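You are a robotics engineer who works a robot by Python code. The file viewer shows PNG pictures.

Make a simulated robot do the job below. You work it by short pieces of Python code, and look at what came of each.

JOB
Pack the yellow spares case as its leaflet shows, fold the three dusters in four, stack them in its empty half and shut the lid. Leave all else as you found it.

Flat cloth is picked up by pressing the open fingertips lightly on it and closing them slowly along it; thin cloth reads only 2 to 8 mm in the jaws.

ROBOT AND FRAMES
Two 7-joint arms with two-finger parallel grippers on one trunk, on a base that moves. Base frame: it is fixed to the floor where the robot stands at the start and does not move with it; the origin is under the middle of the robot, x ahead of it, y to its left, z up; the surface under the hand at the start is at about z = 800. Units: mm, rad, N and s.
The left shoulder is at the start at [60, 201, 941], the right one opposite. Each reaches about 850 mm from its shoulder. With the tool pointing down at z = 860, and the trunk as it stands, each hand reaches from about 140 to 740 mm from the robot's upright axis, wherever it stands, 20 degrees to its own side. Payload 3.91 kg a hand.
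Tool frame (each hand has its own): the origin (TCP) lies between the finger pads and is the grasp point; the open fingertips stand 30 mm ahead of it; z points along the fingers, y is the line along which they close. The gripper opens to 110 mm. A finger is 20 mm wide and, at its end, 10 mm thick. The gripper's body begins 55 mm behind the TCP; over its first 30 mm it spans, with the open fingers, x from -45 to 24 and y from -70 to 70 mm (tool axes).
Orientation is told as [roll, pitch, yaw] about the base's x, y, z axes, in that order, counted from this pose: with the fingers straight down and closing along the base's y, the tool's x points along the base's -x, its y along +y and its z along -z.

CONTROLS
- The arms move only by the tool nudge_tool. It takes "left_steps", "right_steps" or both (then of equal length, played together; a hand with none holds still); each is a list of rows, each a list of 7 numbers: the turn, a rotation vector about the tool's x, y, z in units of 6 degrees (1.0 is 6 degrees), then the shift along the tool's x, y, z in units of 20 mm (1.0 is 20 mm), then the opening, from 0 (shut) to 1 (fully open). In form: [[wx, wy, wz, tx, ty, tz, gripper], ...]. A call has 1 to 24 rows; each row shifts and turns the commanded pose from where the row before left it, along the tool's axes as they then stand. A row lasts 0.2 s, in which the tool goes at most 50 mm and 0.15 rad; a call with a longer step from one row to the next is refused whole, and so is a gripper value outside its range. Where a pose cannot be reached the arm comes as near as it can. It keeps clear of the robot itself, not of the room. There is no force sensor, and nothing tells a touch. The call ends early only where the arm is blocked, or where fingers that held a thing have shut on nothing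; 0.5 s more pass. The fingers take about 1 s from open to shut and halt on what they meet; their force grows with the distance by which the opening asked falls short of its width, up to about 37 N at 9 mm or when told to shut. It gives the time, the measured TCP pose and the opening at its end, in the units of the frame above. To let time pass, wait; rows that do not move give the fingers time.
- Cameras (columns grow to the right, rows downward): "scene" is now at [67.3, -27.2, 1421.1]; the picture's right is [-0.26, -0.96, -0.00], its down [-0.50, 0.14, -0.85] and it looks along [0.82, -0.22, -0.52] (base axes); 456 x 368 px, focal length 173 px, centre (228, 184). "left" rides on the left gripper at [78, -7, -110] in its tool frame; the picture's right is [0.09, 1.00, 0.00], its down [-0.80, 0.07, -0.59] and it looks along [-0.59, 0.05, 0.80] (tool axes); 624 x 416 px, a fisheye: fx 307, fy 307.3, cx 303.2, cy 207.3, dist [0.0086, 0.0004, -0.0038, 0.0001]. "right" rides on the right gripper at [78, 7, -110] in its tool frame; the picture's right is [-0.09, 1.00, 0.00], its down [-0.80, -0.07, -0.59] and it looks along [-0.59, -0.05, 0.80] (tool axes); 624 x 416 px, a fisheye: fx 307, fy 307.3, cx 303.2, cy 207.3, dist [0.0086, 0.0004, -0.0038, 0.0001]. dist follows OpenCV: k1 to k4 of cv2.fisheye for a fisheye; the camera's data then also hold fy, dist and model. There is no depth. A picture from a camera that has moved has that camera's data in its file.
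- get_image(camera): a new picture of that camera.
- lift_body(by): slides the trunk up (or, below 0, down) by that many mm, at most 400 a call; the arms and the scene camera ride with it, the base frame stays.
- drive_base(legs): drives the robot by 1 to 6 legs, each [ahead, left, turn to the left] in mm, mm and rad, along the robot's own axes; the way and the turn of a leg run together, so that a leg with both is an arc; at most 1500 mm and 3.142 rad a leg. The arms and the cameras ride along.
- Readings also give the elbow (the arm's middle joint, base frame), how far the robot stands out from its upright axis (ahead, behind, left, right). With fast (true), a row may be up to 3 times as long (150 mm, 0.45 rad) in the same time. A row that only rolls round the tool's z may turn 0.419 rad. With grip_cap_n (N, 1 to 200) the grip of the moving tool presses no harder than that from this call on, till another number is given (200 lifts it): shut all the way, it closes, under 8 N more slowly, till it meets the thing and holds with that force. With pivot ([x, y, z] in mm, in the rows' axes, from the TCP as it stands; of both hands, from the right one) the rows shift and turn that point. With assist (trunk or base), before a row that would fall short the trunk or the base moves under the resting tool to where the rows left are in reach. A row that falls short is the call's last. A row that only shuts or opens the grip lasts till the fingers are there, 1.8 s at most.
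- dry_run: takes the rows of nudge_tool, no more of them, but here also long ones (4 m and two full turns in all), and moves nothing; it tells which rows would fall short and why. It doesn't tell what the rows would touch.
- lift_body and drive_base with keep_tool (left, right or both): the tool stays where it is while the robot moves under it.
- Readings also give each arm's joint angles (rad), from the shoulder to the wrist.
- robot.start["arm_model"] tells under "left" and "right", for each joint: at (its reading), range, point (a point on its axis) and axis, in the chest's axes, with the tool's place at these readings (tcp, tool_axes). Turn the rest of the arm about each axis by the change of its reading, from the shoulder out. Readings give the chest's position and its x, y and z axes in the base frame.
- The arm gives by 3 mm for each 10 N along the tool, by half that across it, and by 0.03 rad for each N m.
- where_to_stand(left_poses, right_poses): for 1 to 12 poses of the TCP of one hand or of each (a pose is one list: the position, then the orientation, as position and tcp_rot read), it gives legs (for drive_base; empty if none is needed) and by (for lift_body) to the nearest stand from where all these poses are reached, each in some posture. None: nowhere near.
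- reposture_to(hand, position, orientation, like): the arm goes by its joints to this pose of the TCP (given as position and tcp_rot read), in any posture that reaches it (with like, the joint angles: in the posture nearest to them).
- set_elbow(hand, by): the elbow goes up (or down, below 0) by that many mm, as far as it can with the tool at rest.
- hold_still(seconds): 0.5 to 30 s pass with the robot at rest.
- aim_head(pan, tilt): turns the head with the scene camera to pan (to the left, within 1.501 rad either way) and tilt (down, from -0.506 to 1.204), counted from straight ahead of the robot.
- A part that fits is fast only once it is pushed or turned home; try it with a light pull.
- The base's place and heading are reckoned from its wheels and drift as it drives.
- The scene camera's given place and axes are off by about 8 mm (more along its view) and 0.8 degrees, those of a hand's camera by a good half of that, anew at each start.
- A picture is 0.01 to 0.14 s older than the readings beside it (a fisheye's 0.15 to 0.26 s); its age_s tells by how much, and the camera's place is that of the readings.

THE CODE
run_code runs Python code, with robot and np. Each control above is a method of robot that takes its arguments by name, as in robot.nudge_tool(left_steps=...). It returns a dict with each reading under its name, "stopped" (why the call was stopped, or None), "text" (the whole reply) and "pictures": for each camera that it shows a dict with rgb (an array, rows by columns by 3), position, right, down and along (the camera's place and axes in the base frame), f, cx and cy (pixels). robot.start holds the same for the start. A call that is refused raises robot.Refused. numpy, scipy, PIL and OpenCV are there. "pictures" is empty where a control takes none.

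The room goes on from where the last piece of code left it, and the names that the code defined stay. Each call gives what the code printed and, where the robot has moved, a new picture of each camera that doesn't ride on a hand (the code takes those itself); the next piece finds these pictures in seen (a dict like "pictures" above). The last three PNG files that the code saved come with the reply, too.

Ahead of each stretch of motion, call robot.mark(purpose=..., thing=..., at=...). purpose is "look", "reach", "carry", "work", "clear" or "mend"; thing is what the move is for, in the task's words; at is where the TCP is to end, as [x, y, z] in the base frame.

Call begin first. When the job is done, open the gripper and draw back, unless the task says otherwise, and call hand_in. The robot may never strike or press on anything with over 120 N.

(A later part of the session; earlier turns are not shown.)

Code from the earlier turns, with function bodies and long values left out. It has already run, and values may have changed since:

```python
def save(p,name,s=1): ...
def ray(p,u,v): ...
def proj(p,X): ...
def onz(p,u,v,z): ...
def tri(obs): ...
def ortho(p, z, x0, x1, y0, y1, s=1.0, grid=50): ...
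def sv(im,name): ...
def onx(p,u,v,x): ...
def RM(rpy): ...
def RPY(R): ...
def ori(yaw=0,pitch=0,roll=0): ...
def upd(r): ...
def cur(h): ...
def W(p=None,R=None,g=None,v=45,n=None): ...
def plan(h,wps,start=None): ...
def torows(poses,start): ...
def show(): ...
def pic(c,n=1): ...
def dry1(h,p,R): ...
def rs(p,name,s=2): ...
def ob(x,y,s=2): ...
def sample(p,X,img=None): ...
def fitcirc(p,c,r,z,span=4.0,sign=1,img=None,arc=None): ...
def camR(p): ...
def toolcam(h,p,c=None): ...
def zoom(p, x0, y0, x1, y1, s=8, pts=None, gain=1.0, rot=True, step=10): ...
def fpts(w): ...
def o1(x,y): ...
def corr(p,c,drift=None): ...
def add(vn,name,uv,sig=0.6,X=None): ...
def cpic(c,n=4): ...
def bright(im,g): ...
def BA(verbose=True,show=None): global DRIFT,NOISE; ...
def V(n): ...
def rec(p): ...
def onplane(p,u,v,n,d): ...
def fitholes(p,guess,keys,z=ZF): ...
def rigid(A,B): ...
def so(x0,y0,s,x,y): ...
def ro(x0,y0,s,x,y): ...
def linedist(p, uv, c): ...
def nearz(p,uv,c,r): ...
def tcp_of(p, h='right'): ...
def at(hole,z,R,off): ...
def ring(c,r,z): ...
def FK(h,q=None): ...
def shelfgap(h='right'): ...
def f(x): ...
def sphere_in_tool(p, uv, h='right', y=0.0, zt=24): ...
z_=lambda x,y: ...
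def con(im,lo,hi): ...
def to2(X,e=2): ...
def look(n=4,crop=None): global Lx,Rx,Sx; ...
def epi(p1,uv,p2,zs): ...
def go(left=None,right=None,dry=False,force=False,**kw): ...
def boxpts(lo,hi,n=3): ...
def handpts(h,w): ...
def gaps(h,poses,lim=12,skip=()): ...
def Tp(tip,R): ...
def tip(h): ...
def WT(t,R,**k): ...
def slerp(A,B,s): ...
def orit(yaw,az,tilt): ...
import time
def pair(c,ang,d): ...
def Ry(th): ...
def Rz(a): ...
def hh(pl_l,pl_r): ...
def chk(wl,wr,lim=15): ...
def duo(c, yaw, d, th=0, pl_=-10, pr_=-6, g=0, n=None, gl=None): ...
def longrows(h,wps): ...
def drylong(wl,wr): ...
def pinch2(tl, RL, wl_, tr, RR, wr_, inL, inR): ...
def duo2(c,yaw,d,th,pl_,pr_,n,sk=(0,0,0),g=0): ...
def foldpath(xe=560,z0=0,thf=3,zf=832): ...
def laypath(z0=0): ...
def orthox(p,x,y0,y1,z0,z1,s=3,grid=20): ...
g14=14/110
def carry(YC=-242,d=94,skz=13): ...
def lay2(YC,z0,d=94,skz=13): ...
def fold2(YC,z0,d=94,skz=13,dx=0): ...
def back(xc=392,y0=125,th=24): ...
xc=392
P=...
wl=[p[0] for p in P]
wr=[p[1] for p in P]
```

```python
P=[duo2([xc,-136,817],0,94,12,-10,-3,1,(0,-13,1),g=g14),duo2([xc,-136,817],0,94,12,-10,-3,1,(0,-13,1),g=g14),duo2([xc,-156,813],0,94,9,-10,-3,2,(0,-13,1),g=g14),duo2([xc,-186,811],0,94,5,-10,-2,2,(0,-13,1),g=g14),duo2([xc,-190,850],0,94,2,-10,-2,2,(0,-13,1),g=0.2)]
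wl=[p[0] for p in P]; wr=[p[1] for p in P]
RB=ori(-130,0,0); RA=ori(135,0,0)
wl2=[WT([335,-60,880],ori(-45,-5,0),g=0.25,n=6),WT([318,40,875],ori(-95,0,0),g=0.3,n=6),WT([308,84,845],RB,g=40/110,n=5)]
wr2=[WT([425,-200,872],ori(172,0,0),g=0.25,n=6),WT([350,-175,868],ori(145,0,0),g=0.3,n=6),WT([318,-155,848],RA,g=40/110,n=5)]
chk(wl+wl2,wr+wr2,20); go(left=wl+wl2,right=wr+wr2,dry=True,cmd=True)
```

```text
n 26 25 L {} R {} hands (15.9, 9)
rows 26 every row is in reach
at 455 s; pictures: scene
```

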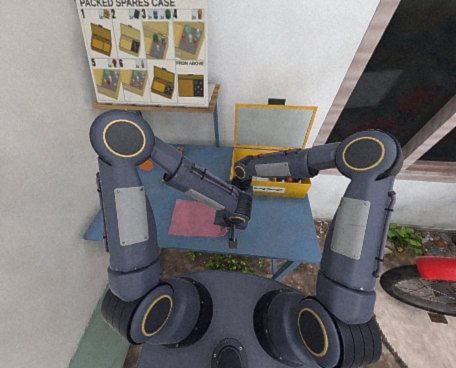

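```python
wl2=[WT([332,-60,880],ori(-36,-7,0),g=0.25,n=5),WT([318,40,875],ori(-90,0,0),g=0.3,n=7),WT([308,84,845],RB,g=40/110,n=5)]
wr2=[WT([432,-202,872],ori(174,0,0),g=0.25,n=5),WT([350,-175,868],ori(145,0,0),g=0.3,n=7),WT([318,-155,848],RA,g=40/110,n=5)]
chk(wl+wl2,wr+wr2,20)
robot.mark(purpose='clear',thing='pink duster',at=[340,-185,880])
go(left=wl,right=wr,cmd=True,quiet=True)
robot.mark(purpose='mend',thing='pink duster',at=[308,84,875])
go(left=wl2,right=wr2,cmd=True)
look(5)
rs(Lx,'l.png'); rs(Rx,'r.png')
a=ortho(Lx,802,260,420,10,140,5,10); b=ortho(Rx,802,260,420,-220,-90,5,10)
sv(np.hstack([a,b]),'z.png')
print(tip('left'),tip('right'))
```

```text
n 25 25 L {} R {} hands (19.9, 8)
rows 17
left [307.   85.1 874. ] [   0.    0. -130.] w 38.4 elbow [109.0, 226.0, 1277.0] q [1.143, 0.335, 1.124, 2.32, -0.899, 0.887, -1.644]
right [ 316.2 -154.5  877.2] [  0.4   0.  135.2] w 39.1 elbow [236.0, -365.0, 1299.0] q [-0.578, 0.674, 0.218, 2.007, -0.546, 0.81, -1.152]
t 463.1 base [2.1, -180.1, -0.0] chest [1.8, -178.5, 1011.4]
[307.   85.1 844. ] [ 316.1 -154.6  847.2]
at 463 s; pictures: scene, l.png, r.png, z.png
```

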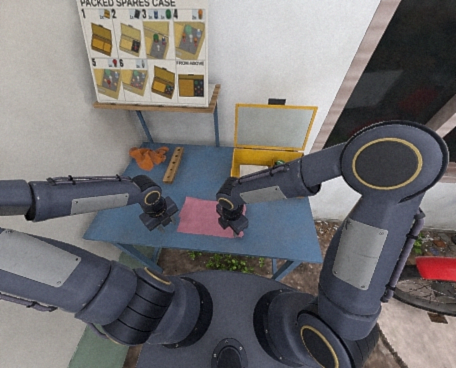

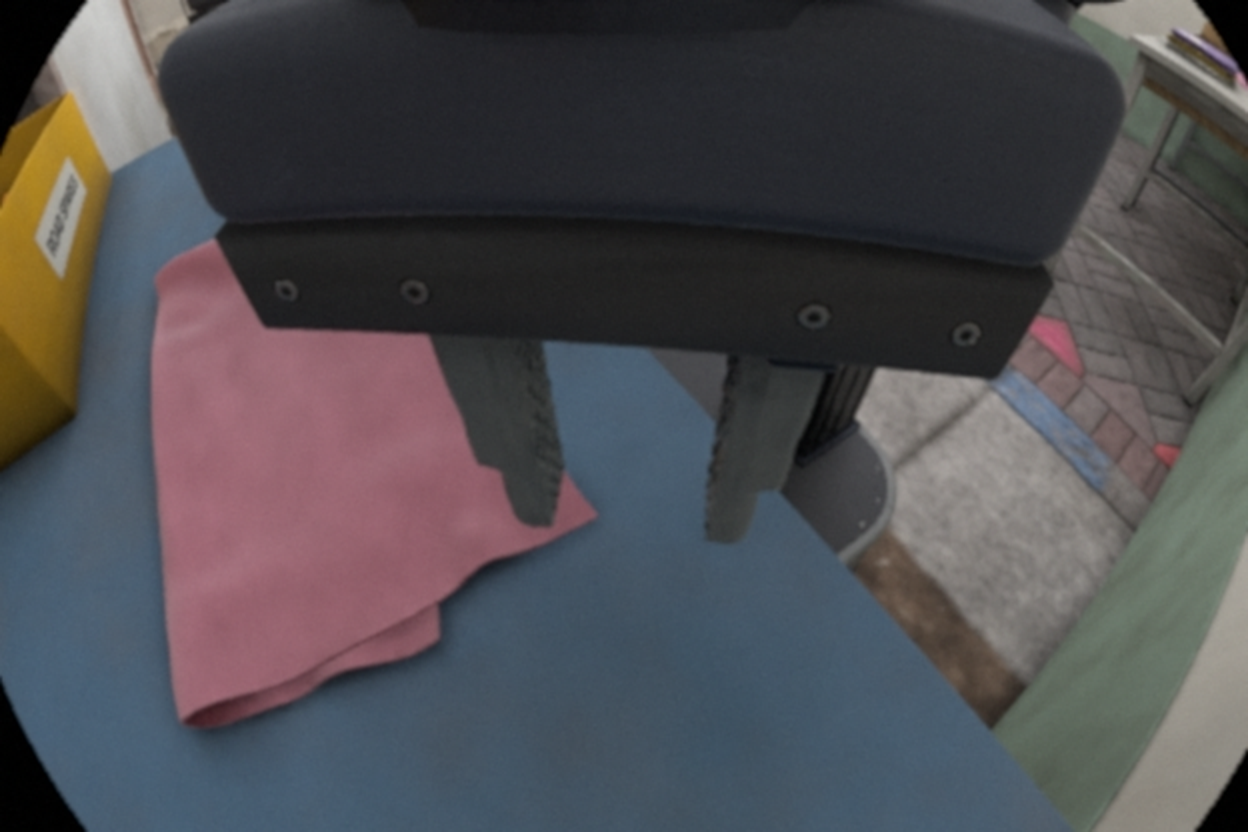

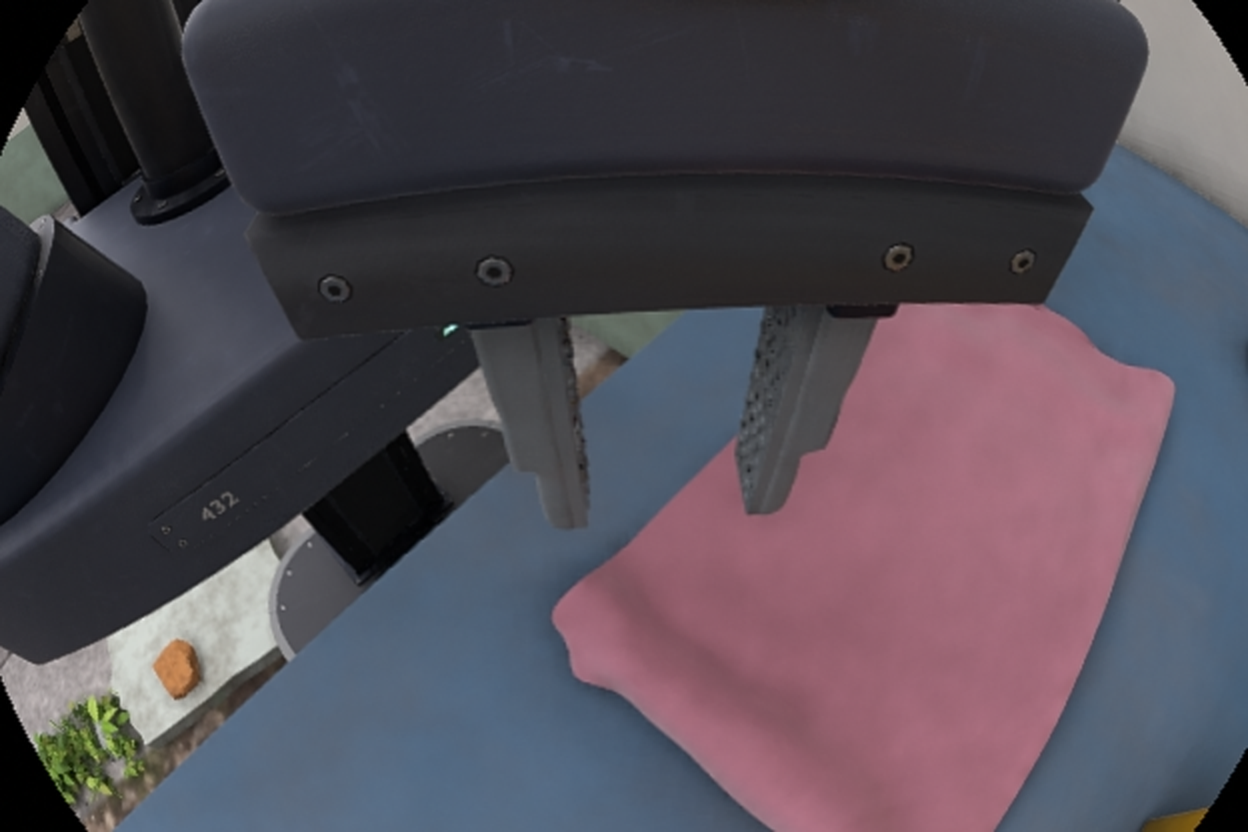

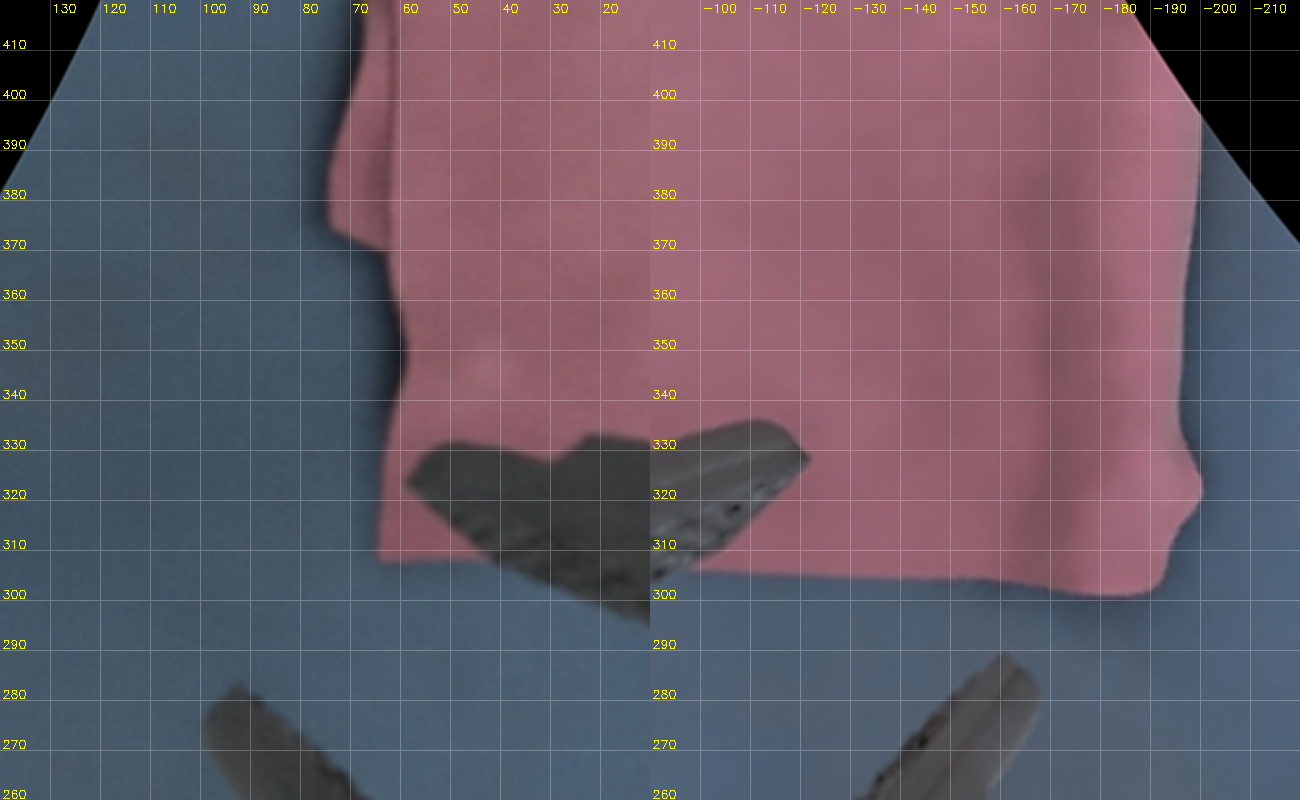

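```python
a=con(zoom(Rx,255,260,395,416,8),40,200)
sv(a,'z.png')
sv(con(zoom(Sx,170,190,260,245,12,rot=False),30,200),'s.png')
print(onz(Lx,*ob(598,516),801))
```

```text
[307.8  64.  801. ]
at 463 s; pictures: z.png, s.png
```

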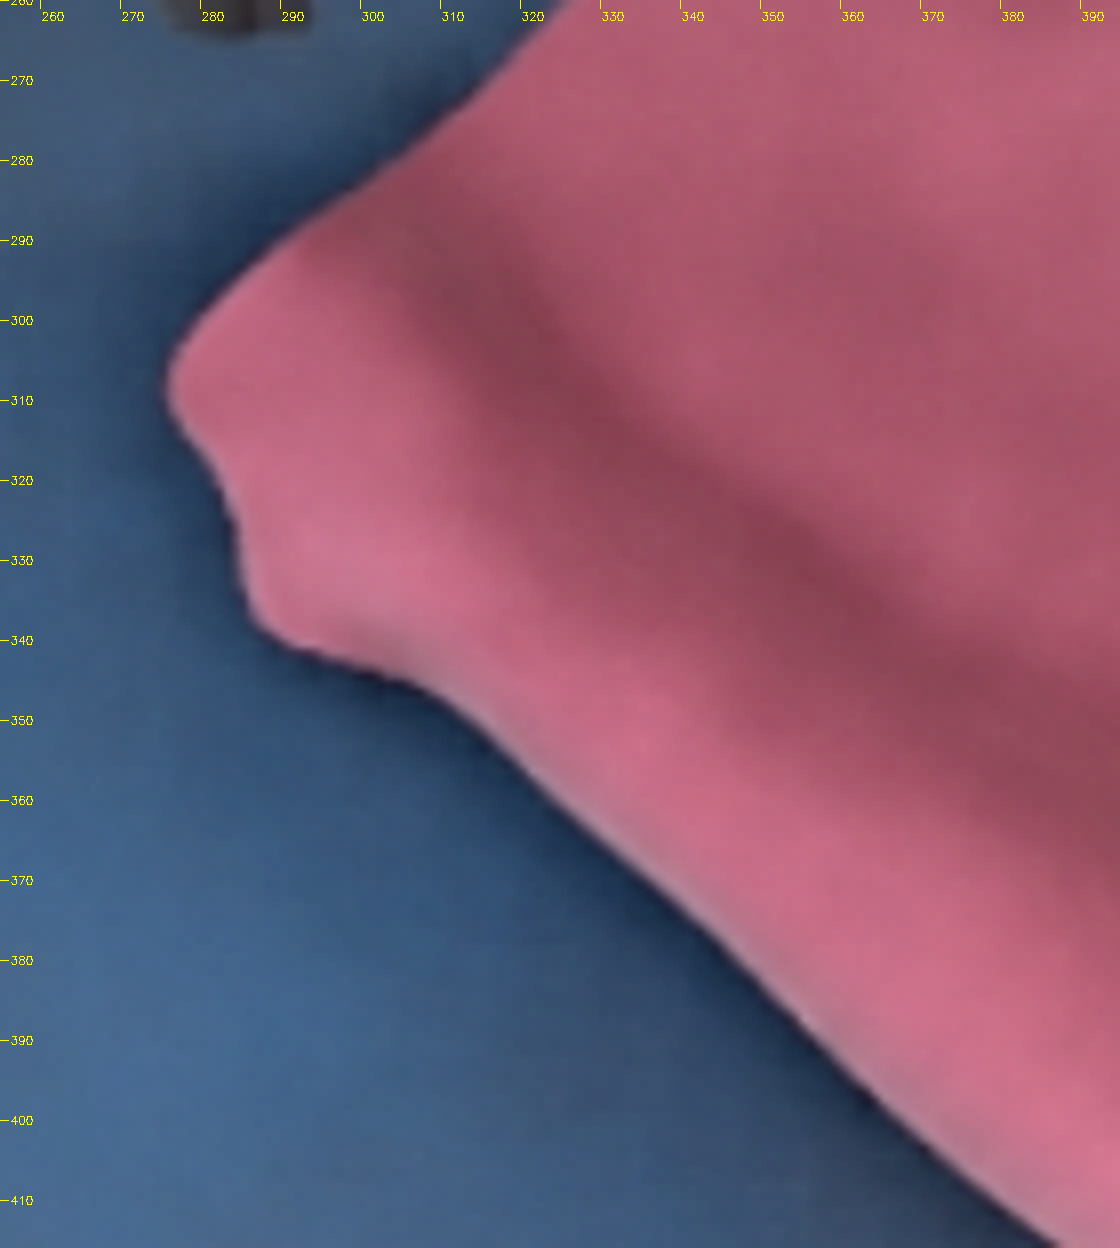

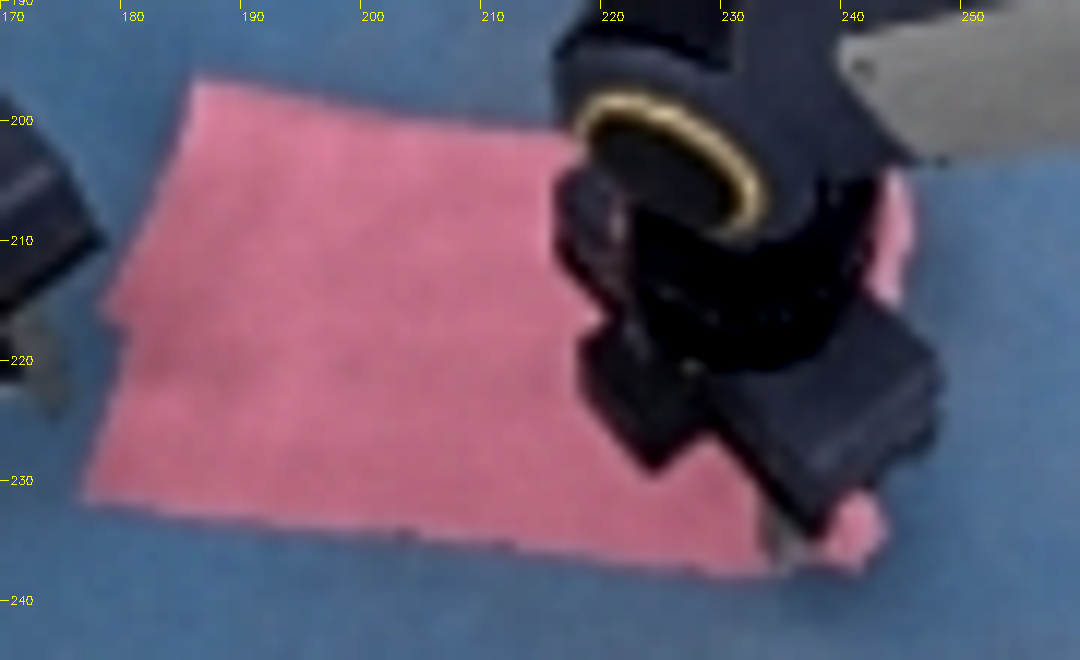

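```python
RB=ori(-133,0,0); RA=ori(148,0,0)
inL=RB[:,1].copy(); inR=-RA[:,1].copy(); print(inL,inR)
tl=np.array([307.8,64,799.])+inL*16; tr=np.array([308,-185,799.])+inR*3
L,R_,el,er=pinch2(tl,RB,36,tr,RA,35,inL,inR)
L=[WT(tl+[0,0,20],RB,g=36/110,n=2)]+L; R_=[WT(tr+[0,0,22],RA,g=35/110,n=2)]+R_
chk(L,R_,15)
robot.mark(purpose='mend',thing='pink duster',at=[330,43,829])
go(left=L,right=R_,cmd=True)
look(4)
rs(Lx,'l.png'); rs(Rx,'r.png')
print(tip('left'),tip('right'),el,er)
```

```text
[ 0.7 -0.7  0. ] [ 0.5  0.8 -0. ]
n 15 15 L {} R {} hands (60.2, 11)
rows 15
left [329.   43.7 831.5] [  -0.1    0.3 -133.5] w 1.9 elbow [191.0, 248.9, 1226.0] q [0.834, 0.597, 0.941, 2.295, -1.178, 0.923, -1.339]
right [ 315.  -170.4  831.2] [  0.   -0.1 148. ] w 2.3 elbow [259.0, -354.0, 1283.0] q [-0.539, 0.761, 0.175, 2.072, -0.667, 0.66, -1.309]
t 466.2 base [2.1, -180.1, -0.0] chest [1.0, -178.9, 1012.0]
[329.1  43.9 801.5] [ 314.9 -170.4  801.2] [330.5  42.9 799. ] [ 317.3 -170.2  799. ]
at 466 s; pictures: scene, l.png, r.png
```

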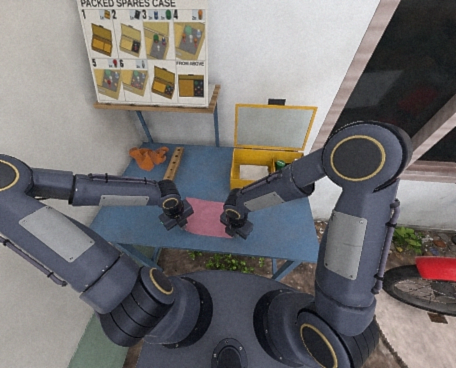

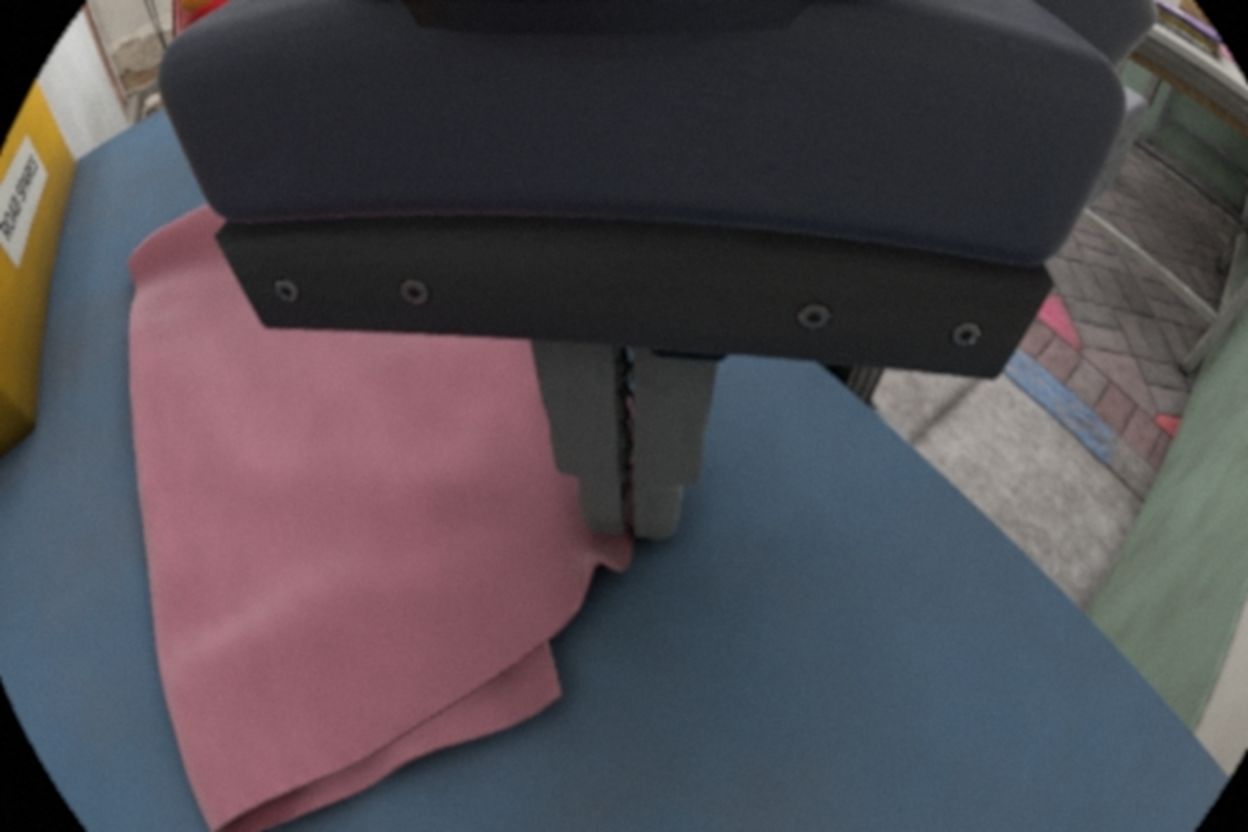

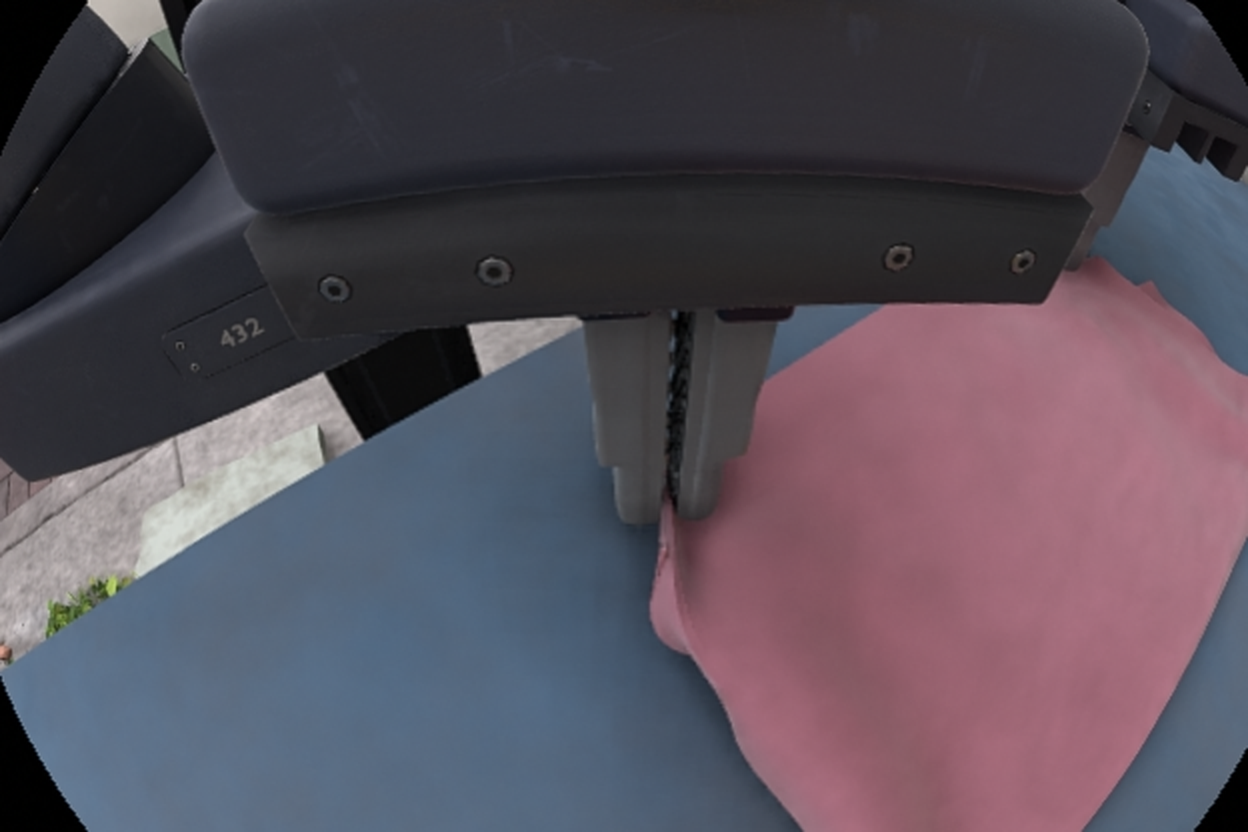

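```python
wl=[WT([333,46,825],ori(-128,-2,0),g=0,n=2),WT([355,70,900],ori(-108,-10,0),g=0,n=4),WT([372,110,990],ori(-95,-18,0),g=0,n=3)]
wr=[WT([322,-168,825],ori(142,-2,0),g=0,n=2),WT([350,-146,900],ori(118,-10,0),g=0,n=4),WT([372,-108,990],ori(100,-18,0),g=0,n=3)]
chk(wl,wr,15)
robot.mark(purpose='mend',thing='pink duster',at=[372,120,1020])
go(left=wl,right=wr,cmd=True)
look(4)
rs(Lx,'l.png'); rs(Rx,'r.png'); sv(zoom(Sx,130,130,280,260,7,rot=False),'s.png')
print(tip('left'),tip('right'))
```

```text
n 9 9 L {} R {} hands (62.2, 0)
rows 9
left [ 372.4  118.9 1018.2] [  0.2 -18.  -95.6] w 1.5 elbow [76.0, 208.0, 1294.0] q [1.412, 0.237, 1.34, 1.792, -0.278, 1.325, -1.662]
right [ 372.  -116.7 1018.2] [  0.3 -17.9  99.9] w 2.3 elbow [203.0, -414.0, 1316.0] q [-0.475, 0.501, 0.278, 1.693, -0.145, 1.042, -0.939]
t 468.5 base [2.1, -180.1, -0.0] chest [1.7, -178.5, 1011.6]
[371.6 109.7 989.7] [ 370.3 -107.7  989.6]
at 469 s; pictures: scene, l.png, r.png, s.png
```

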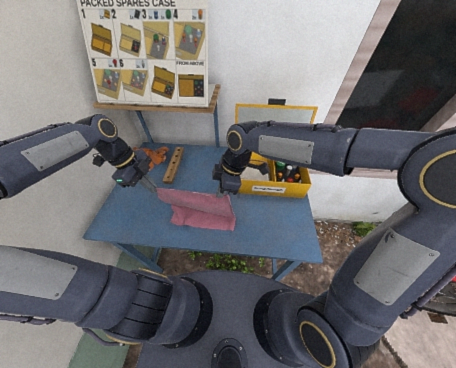

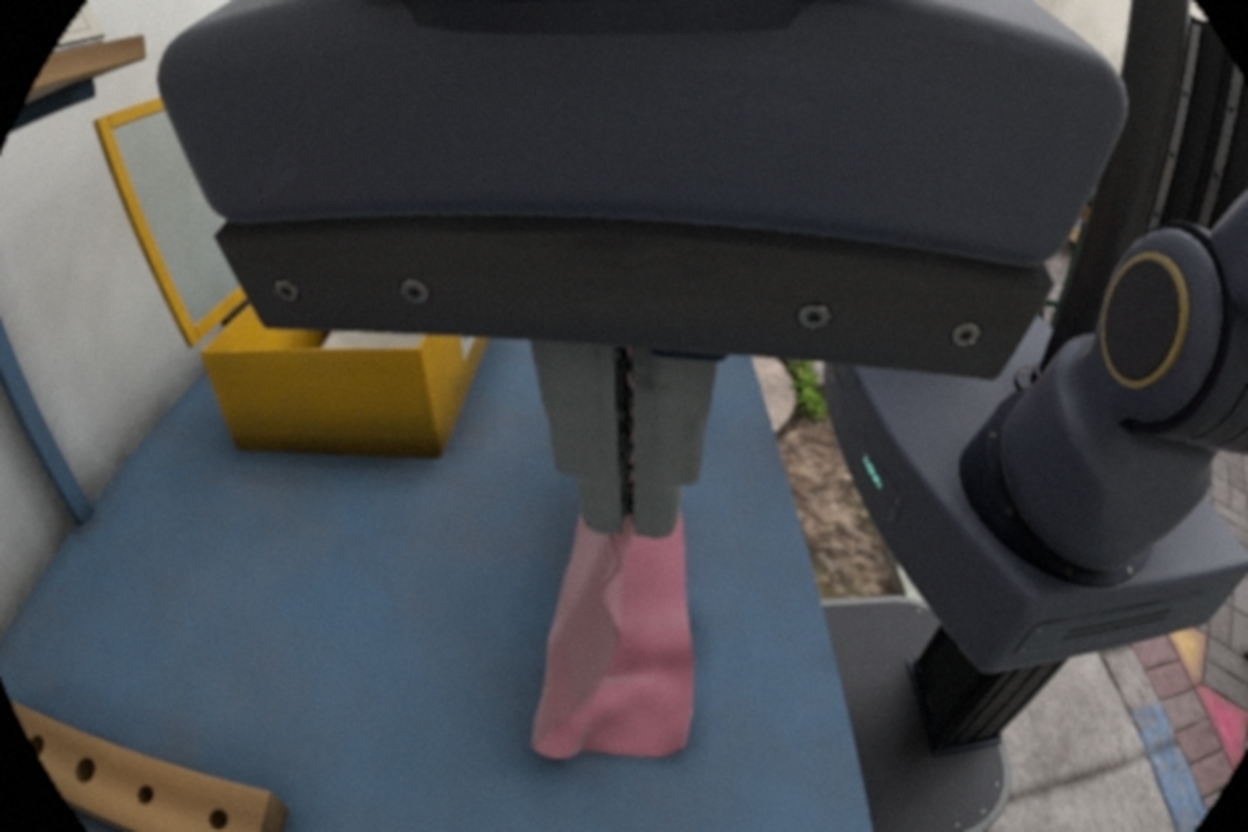

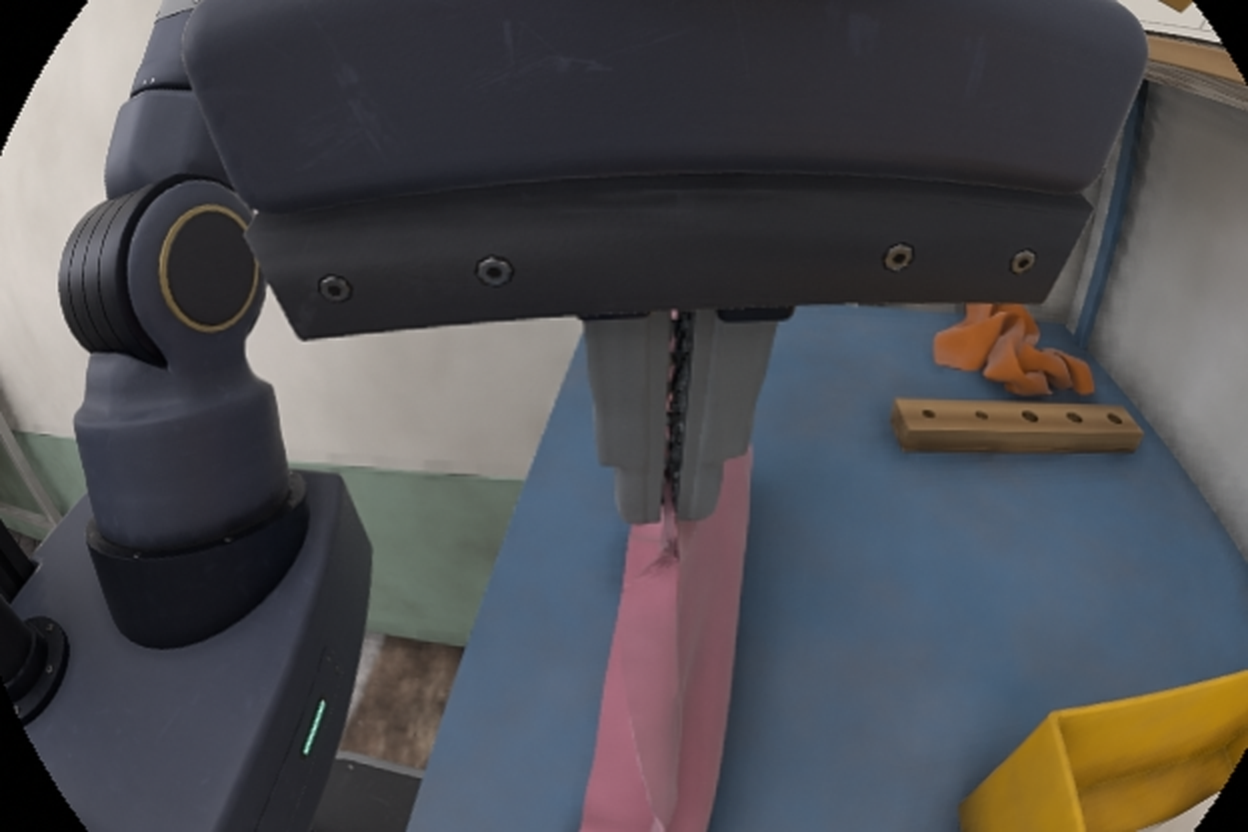

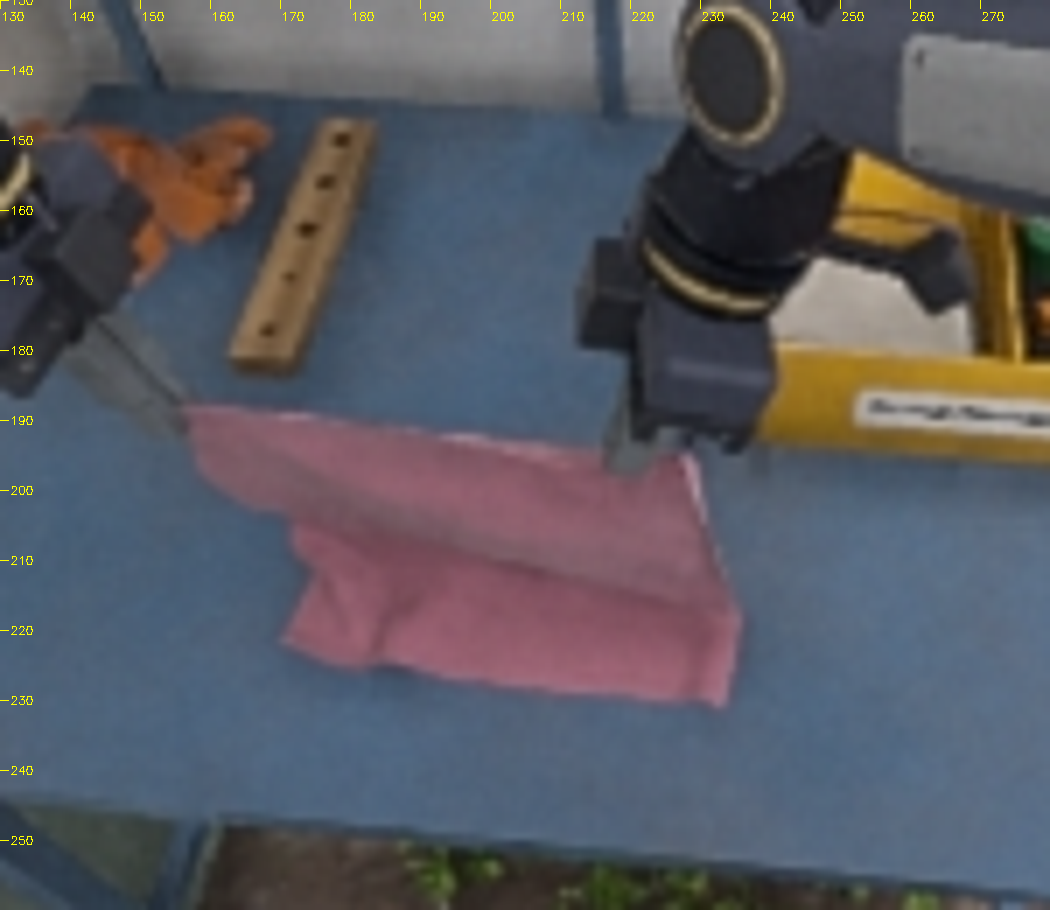

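```python
wl=[WT([368,150,1050],ori(-91,-20,0),g=0,n=3),WT([350,168,1085],ori(-90,-20,0),g=0,n=2)]
wr=[WT([368,-69,1050],ori(93,-20,0),g=0,n=3),WT([350,-52,1085],ori(90,-20,0),g=0,n=2)]
robot.mark(purpose='mend',thing='pink duster',at=[350,178,1113])
go(left=wl,right=wr,cmd=True)
time.sleep(1.5)
look(6)
rs(Lx,'l.png'); rs(Rx,'r.png'); sv(orthox(Sx,350,-120,230,780,1140),'s.png')
print(tip('left'),tip('right'))
```

```text
rows 5
left [ 349.3  177.9 1112.3] [  0.  -19.9 -90.5] w 1.5 elbow [68.0, 112.0, 1337.0] q [1.798, -0.08, 1.33, 1.534, 0.077, 1.625, -2.035]
right [ 349.2  -62.6 1112.1] [  0.3 -20.   90. ] w 2.3 elbow [181.0, -396.0, 1327.0] q [-0.663, 0.475, 0.284, 1.477, -0.133, 1.213, -0.613]
t 470.6 base [2.1, -180.1, -0.0] chest [1.6, -178.6, 1011.6]
[ 349.2  167.7 1084.1] [ 349.   -52.3 1083.9]
at 473 s; pictures: scene, l.png, r.png, s.png
```

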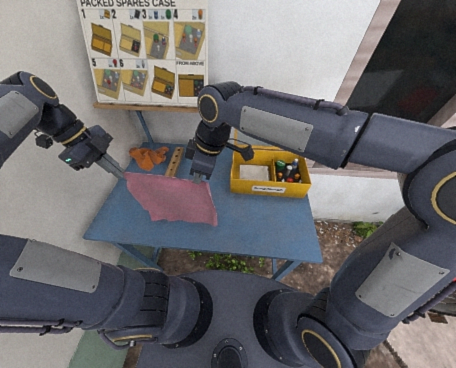

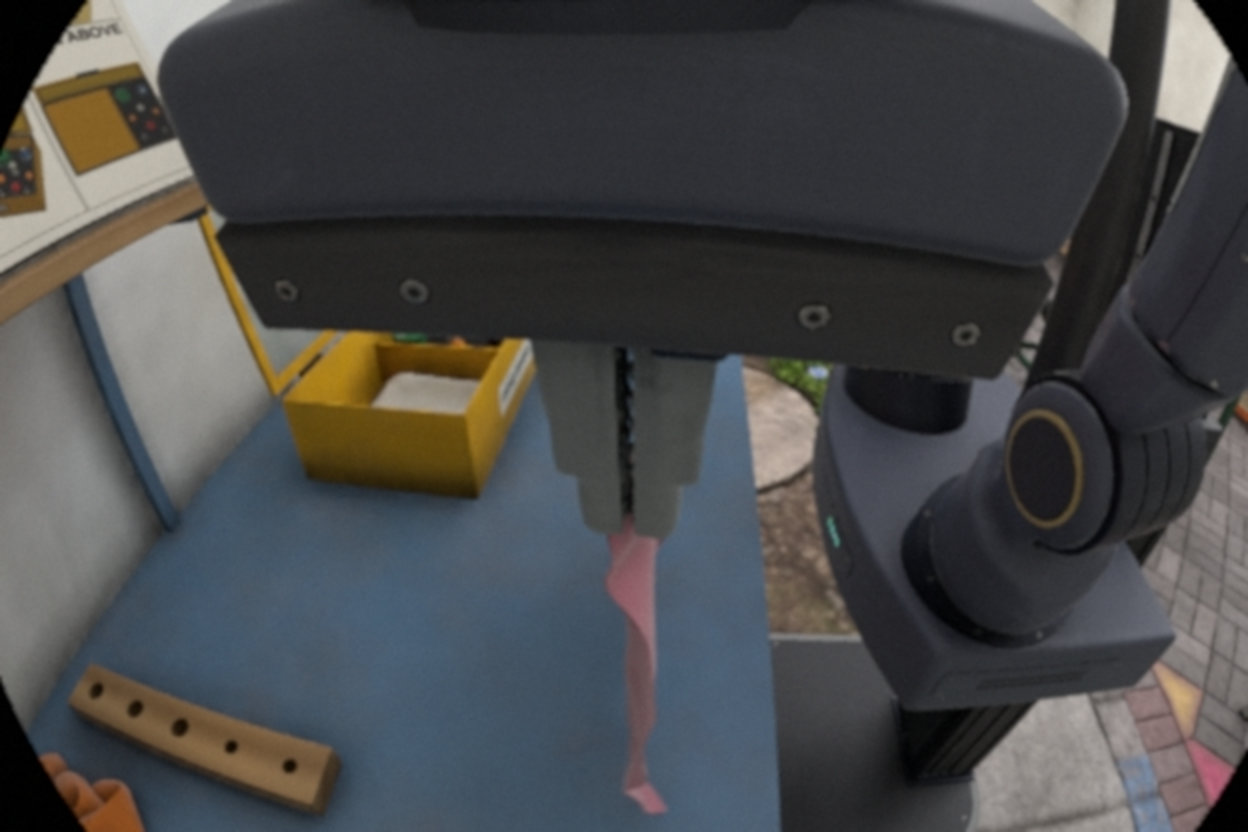

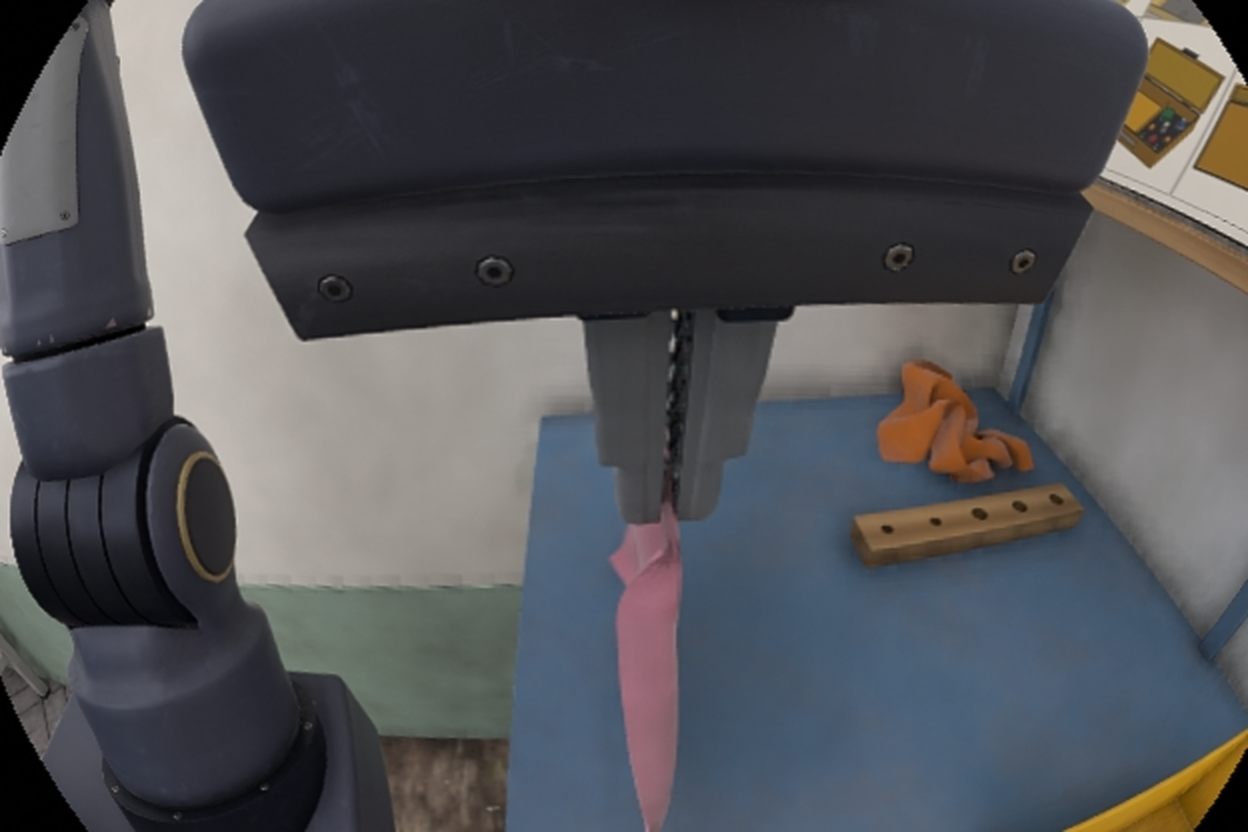

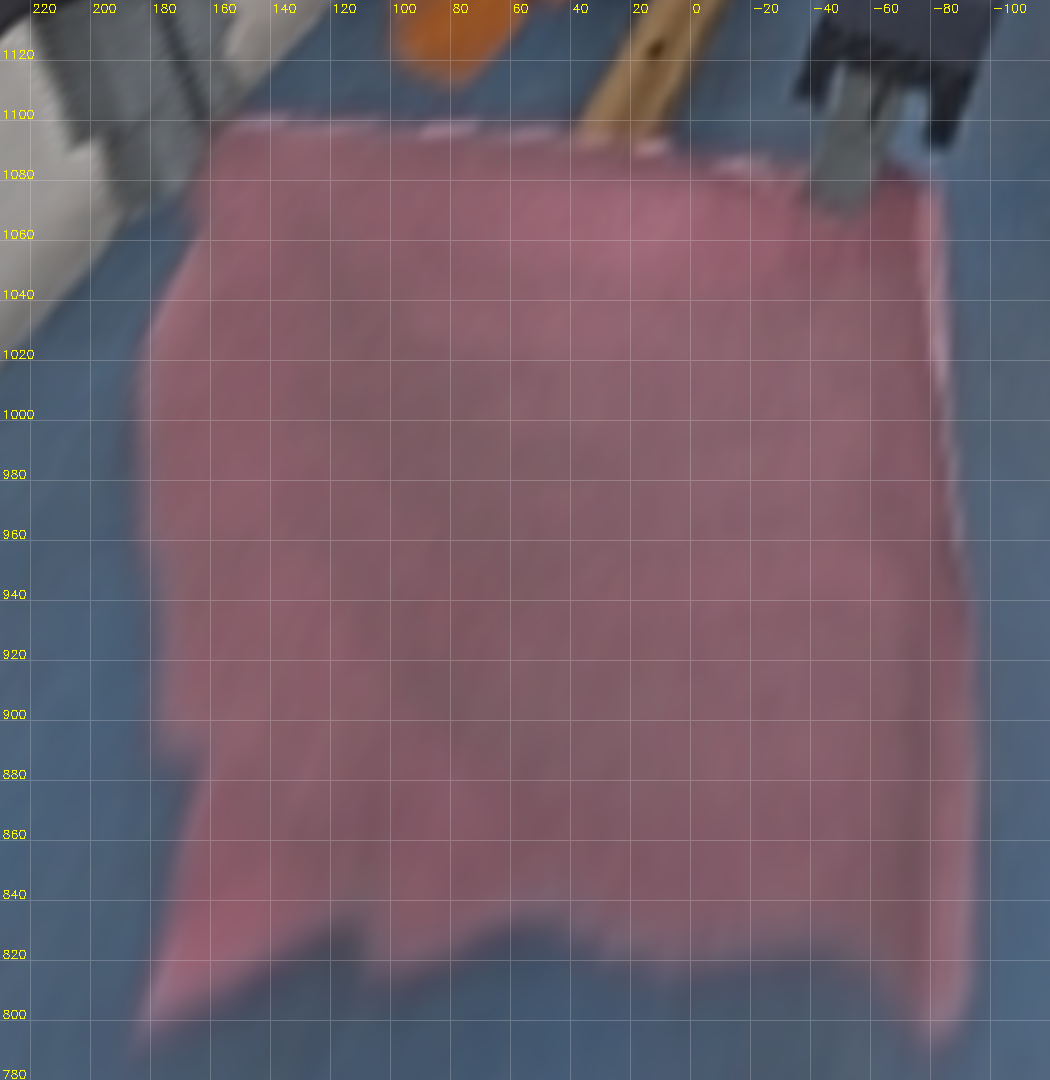

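```python
wl=[];wr=[]
for x,z,dx,dz,n in [(290,1082,0,8,2),(243,1068,0,12,3),(226,1016,0,12,3),(295,978,4,11,3),(410,916,9,7,4),(490,888,11,4,3),(530,880,12,2,2)]:
    wl.append(WT([x,168,z],ori(-90,-20,0),g=0,n=n)); wr.append(WT([x+dx,-52,z+dz],ori(90,-20,0),g=0,n=n))
chk(wl,wr,20)
robot.mark(purpose='work',thing='pink duster',at=[530,178,908])
go(left=wl,right=wr,cmd=True)
look(5)
sv(ortho(Sx,801,230,560,-140,250,3,20),'s.png'); rs(Lx,'l.png'); rs(Rx,'r.png')
print(tip('left'),tip('right'))
```

```text
n 20 20 L {} R {} hands (193.2, 0)
rows 20
left [529.5 177.5 907.1] [  0.  -19.9 -90.5] w 1.5 elbow [224.0, 272.0, 1170.0] q [0.848, 0.799, 0.871, 1.265, -0.604, 1.335, -1.574]
right [540.4 -61.3 909. ] [  0.3 -19.9  90. ] w 2.3 elbow [327.0, -334.0, 1212.0] q [-0.405, 1.038, 0.208, 1.136, -0.213, 0.993, -0.948]
t 477.2 base [2.1, -180.1, -0.0] chest [3.0, -178.1, 1011.2]
[529.4 167.3 878.9] [540.2 -51.1 880.8]
at 477 s; pictures: scene, s.png, l.png, r.png
```

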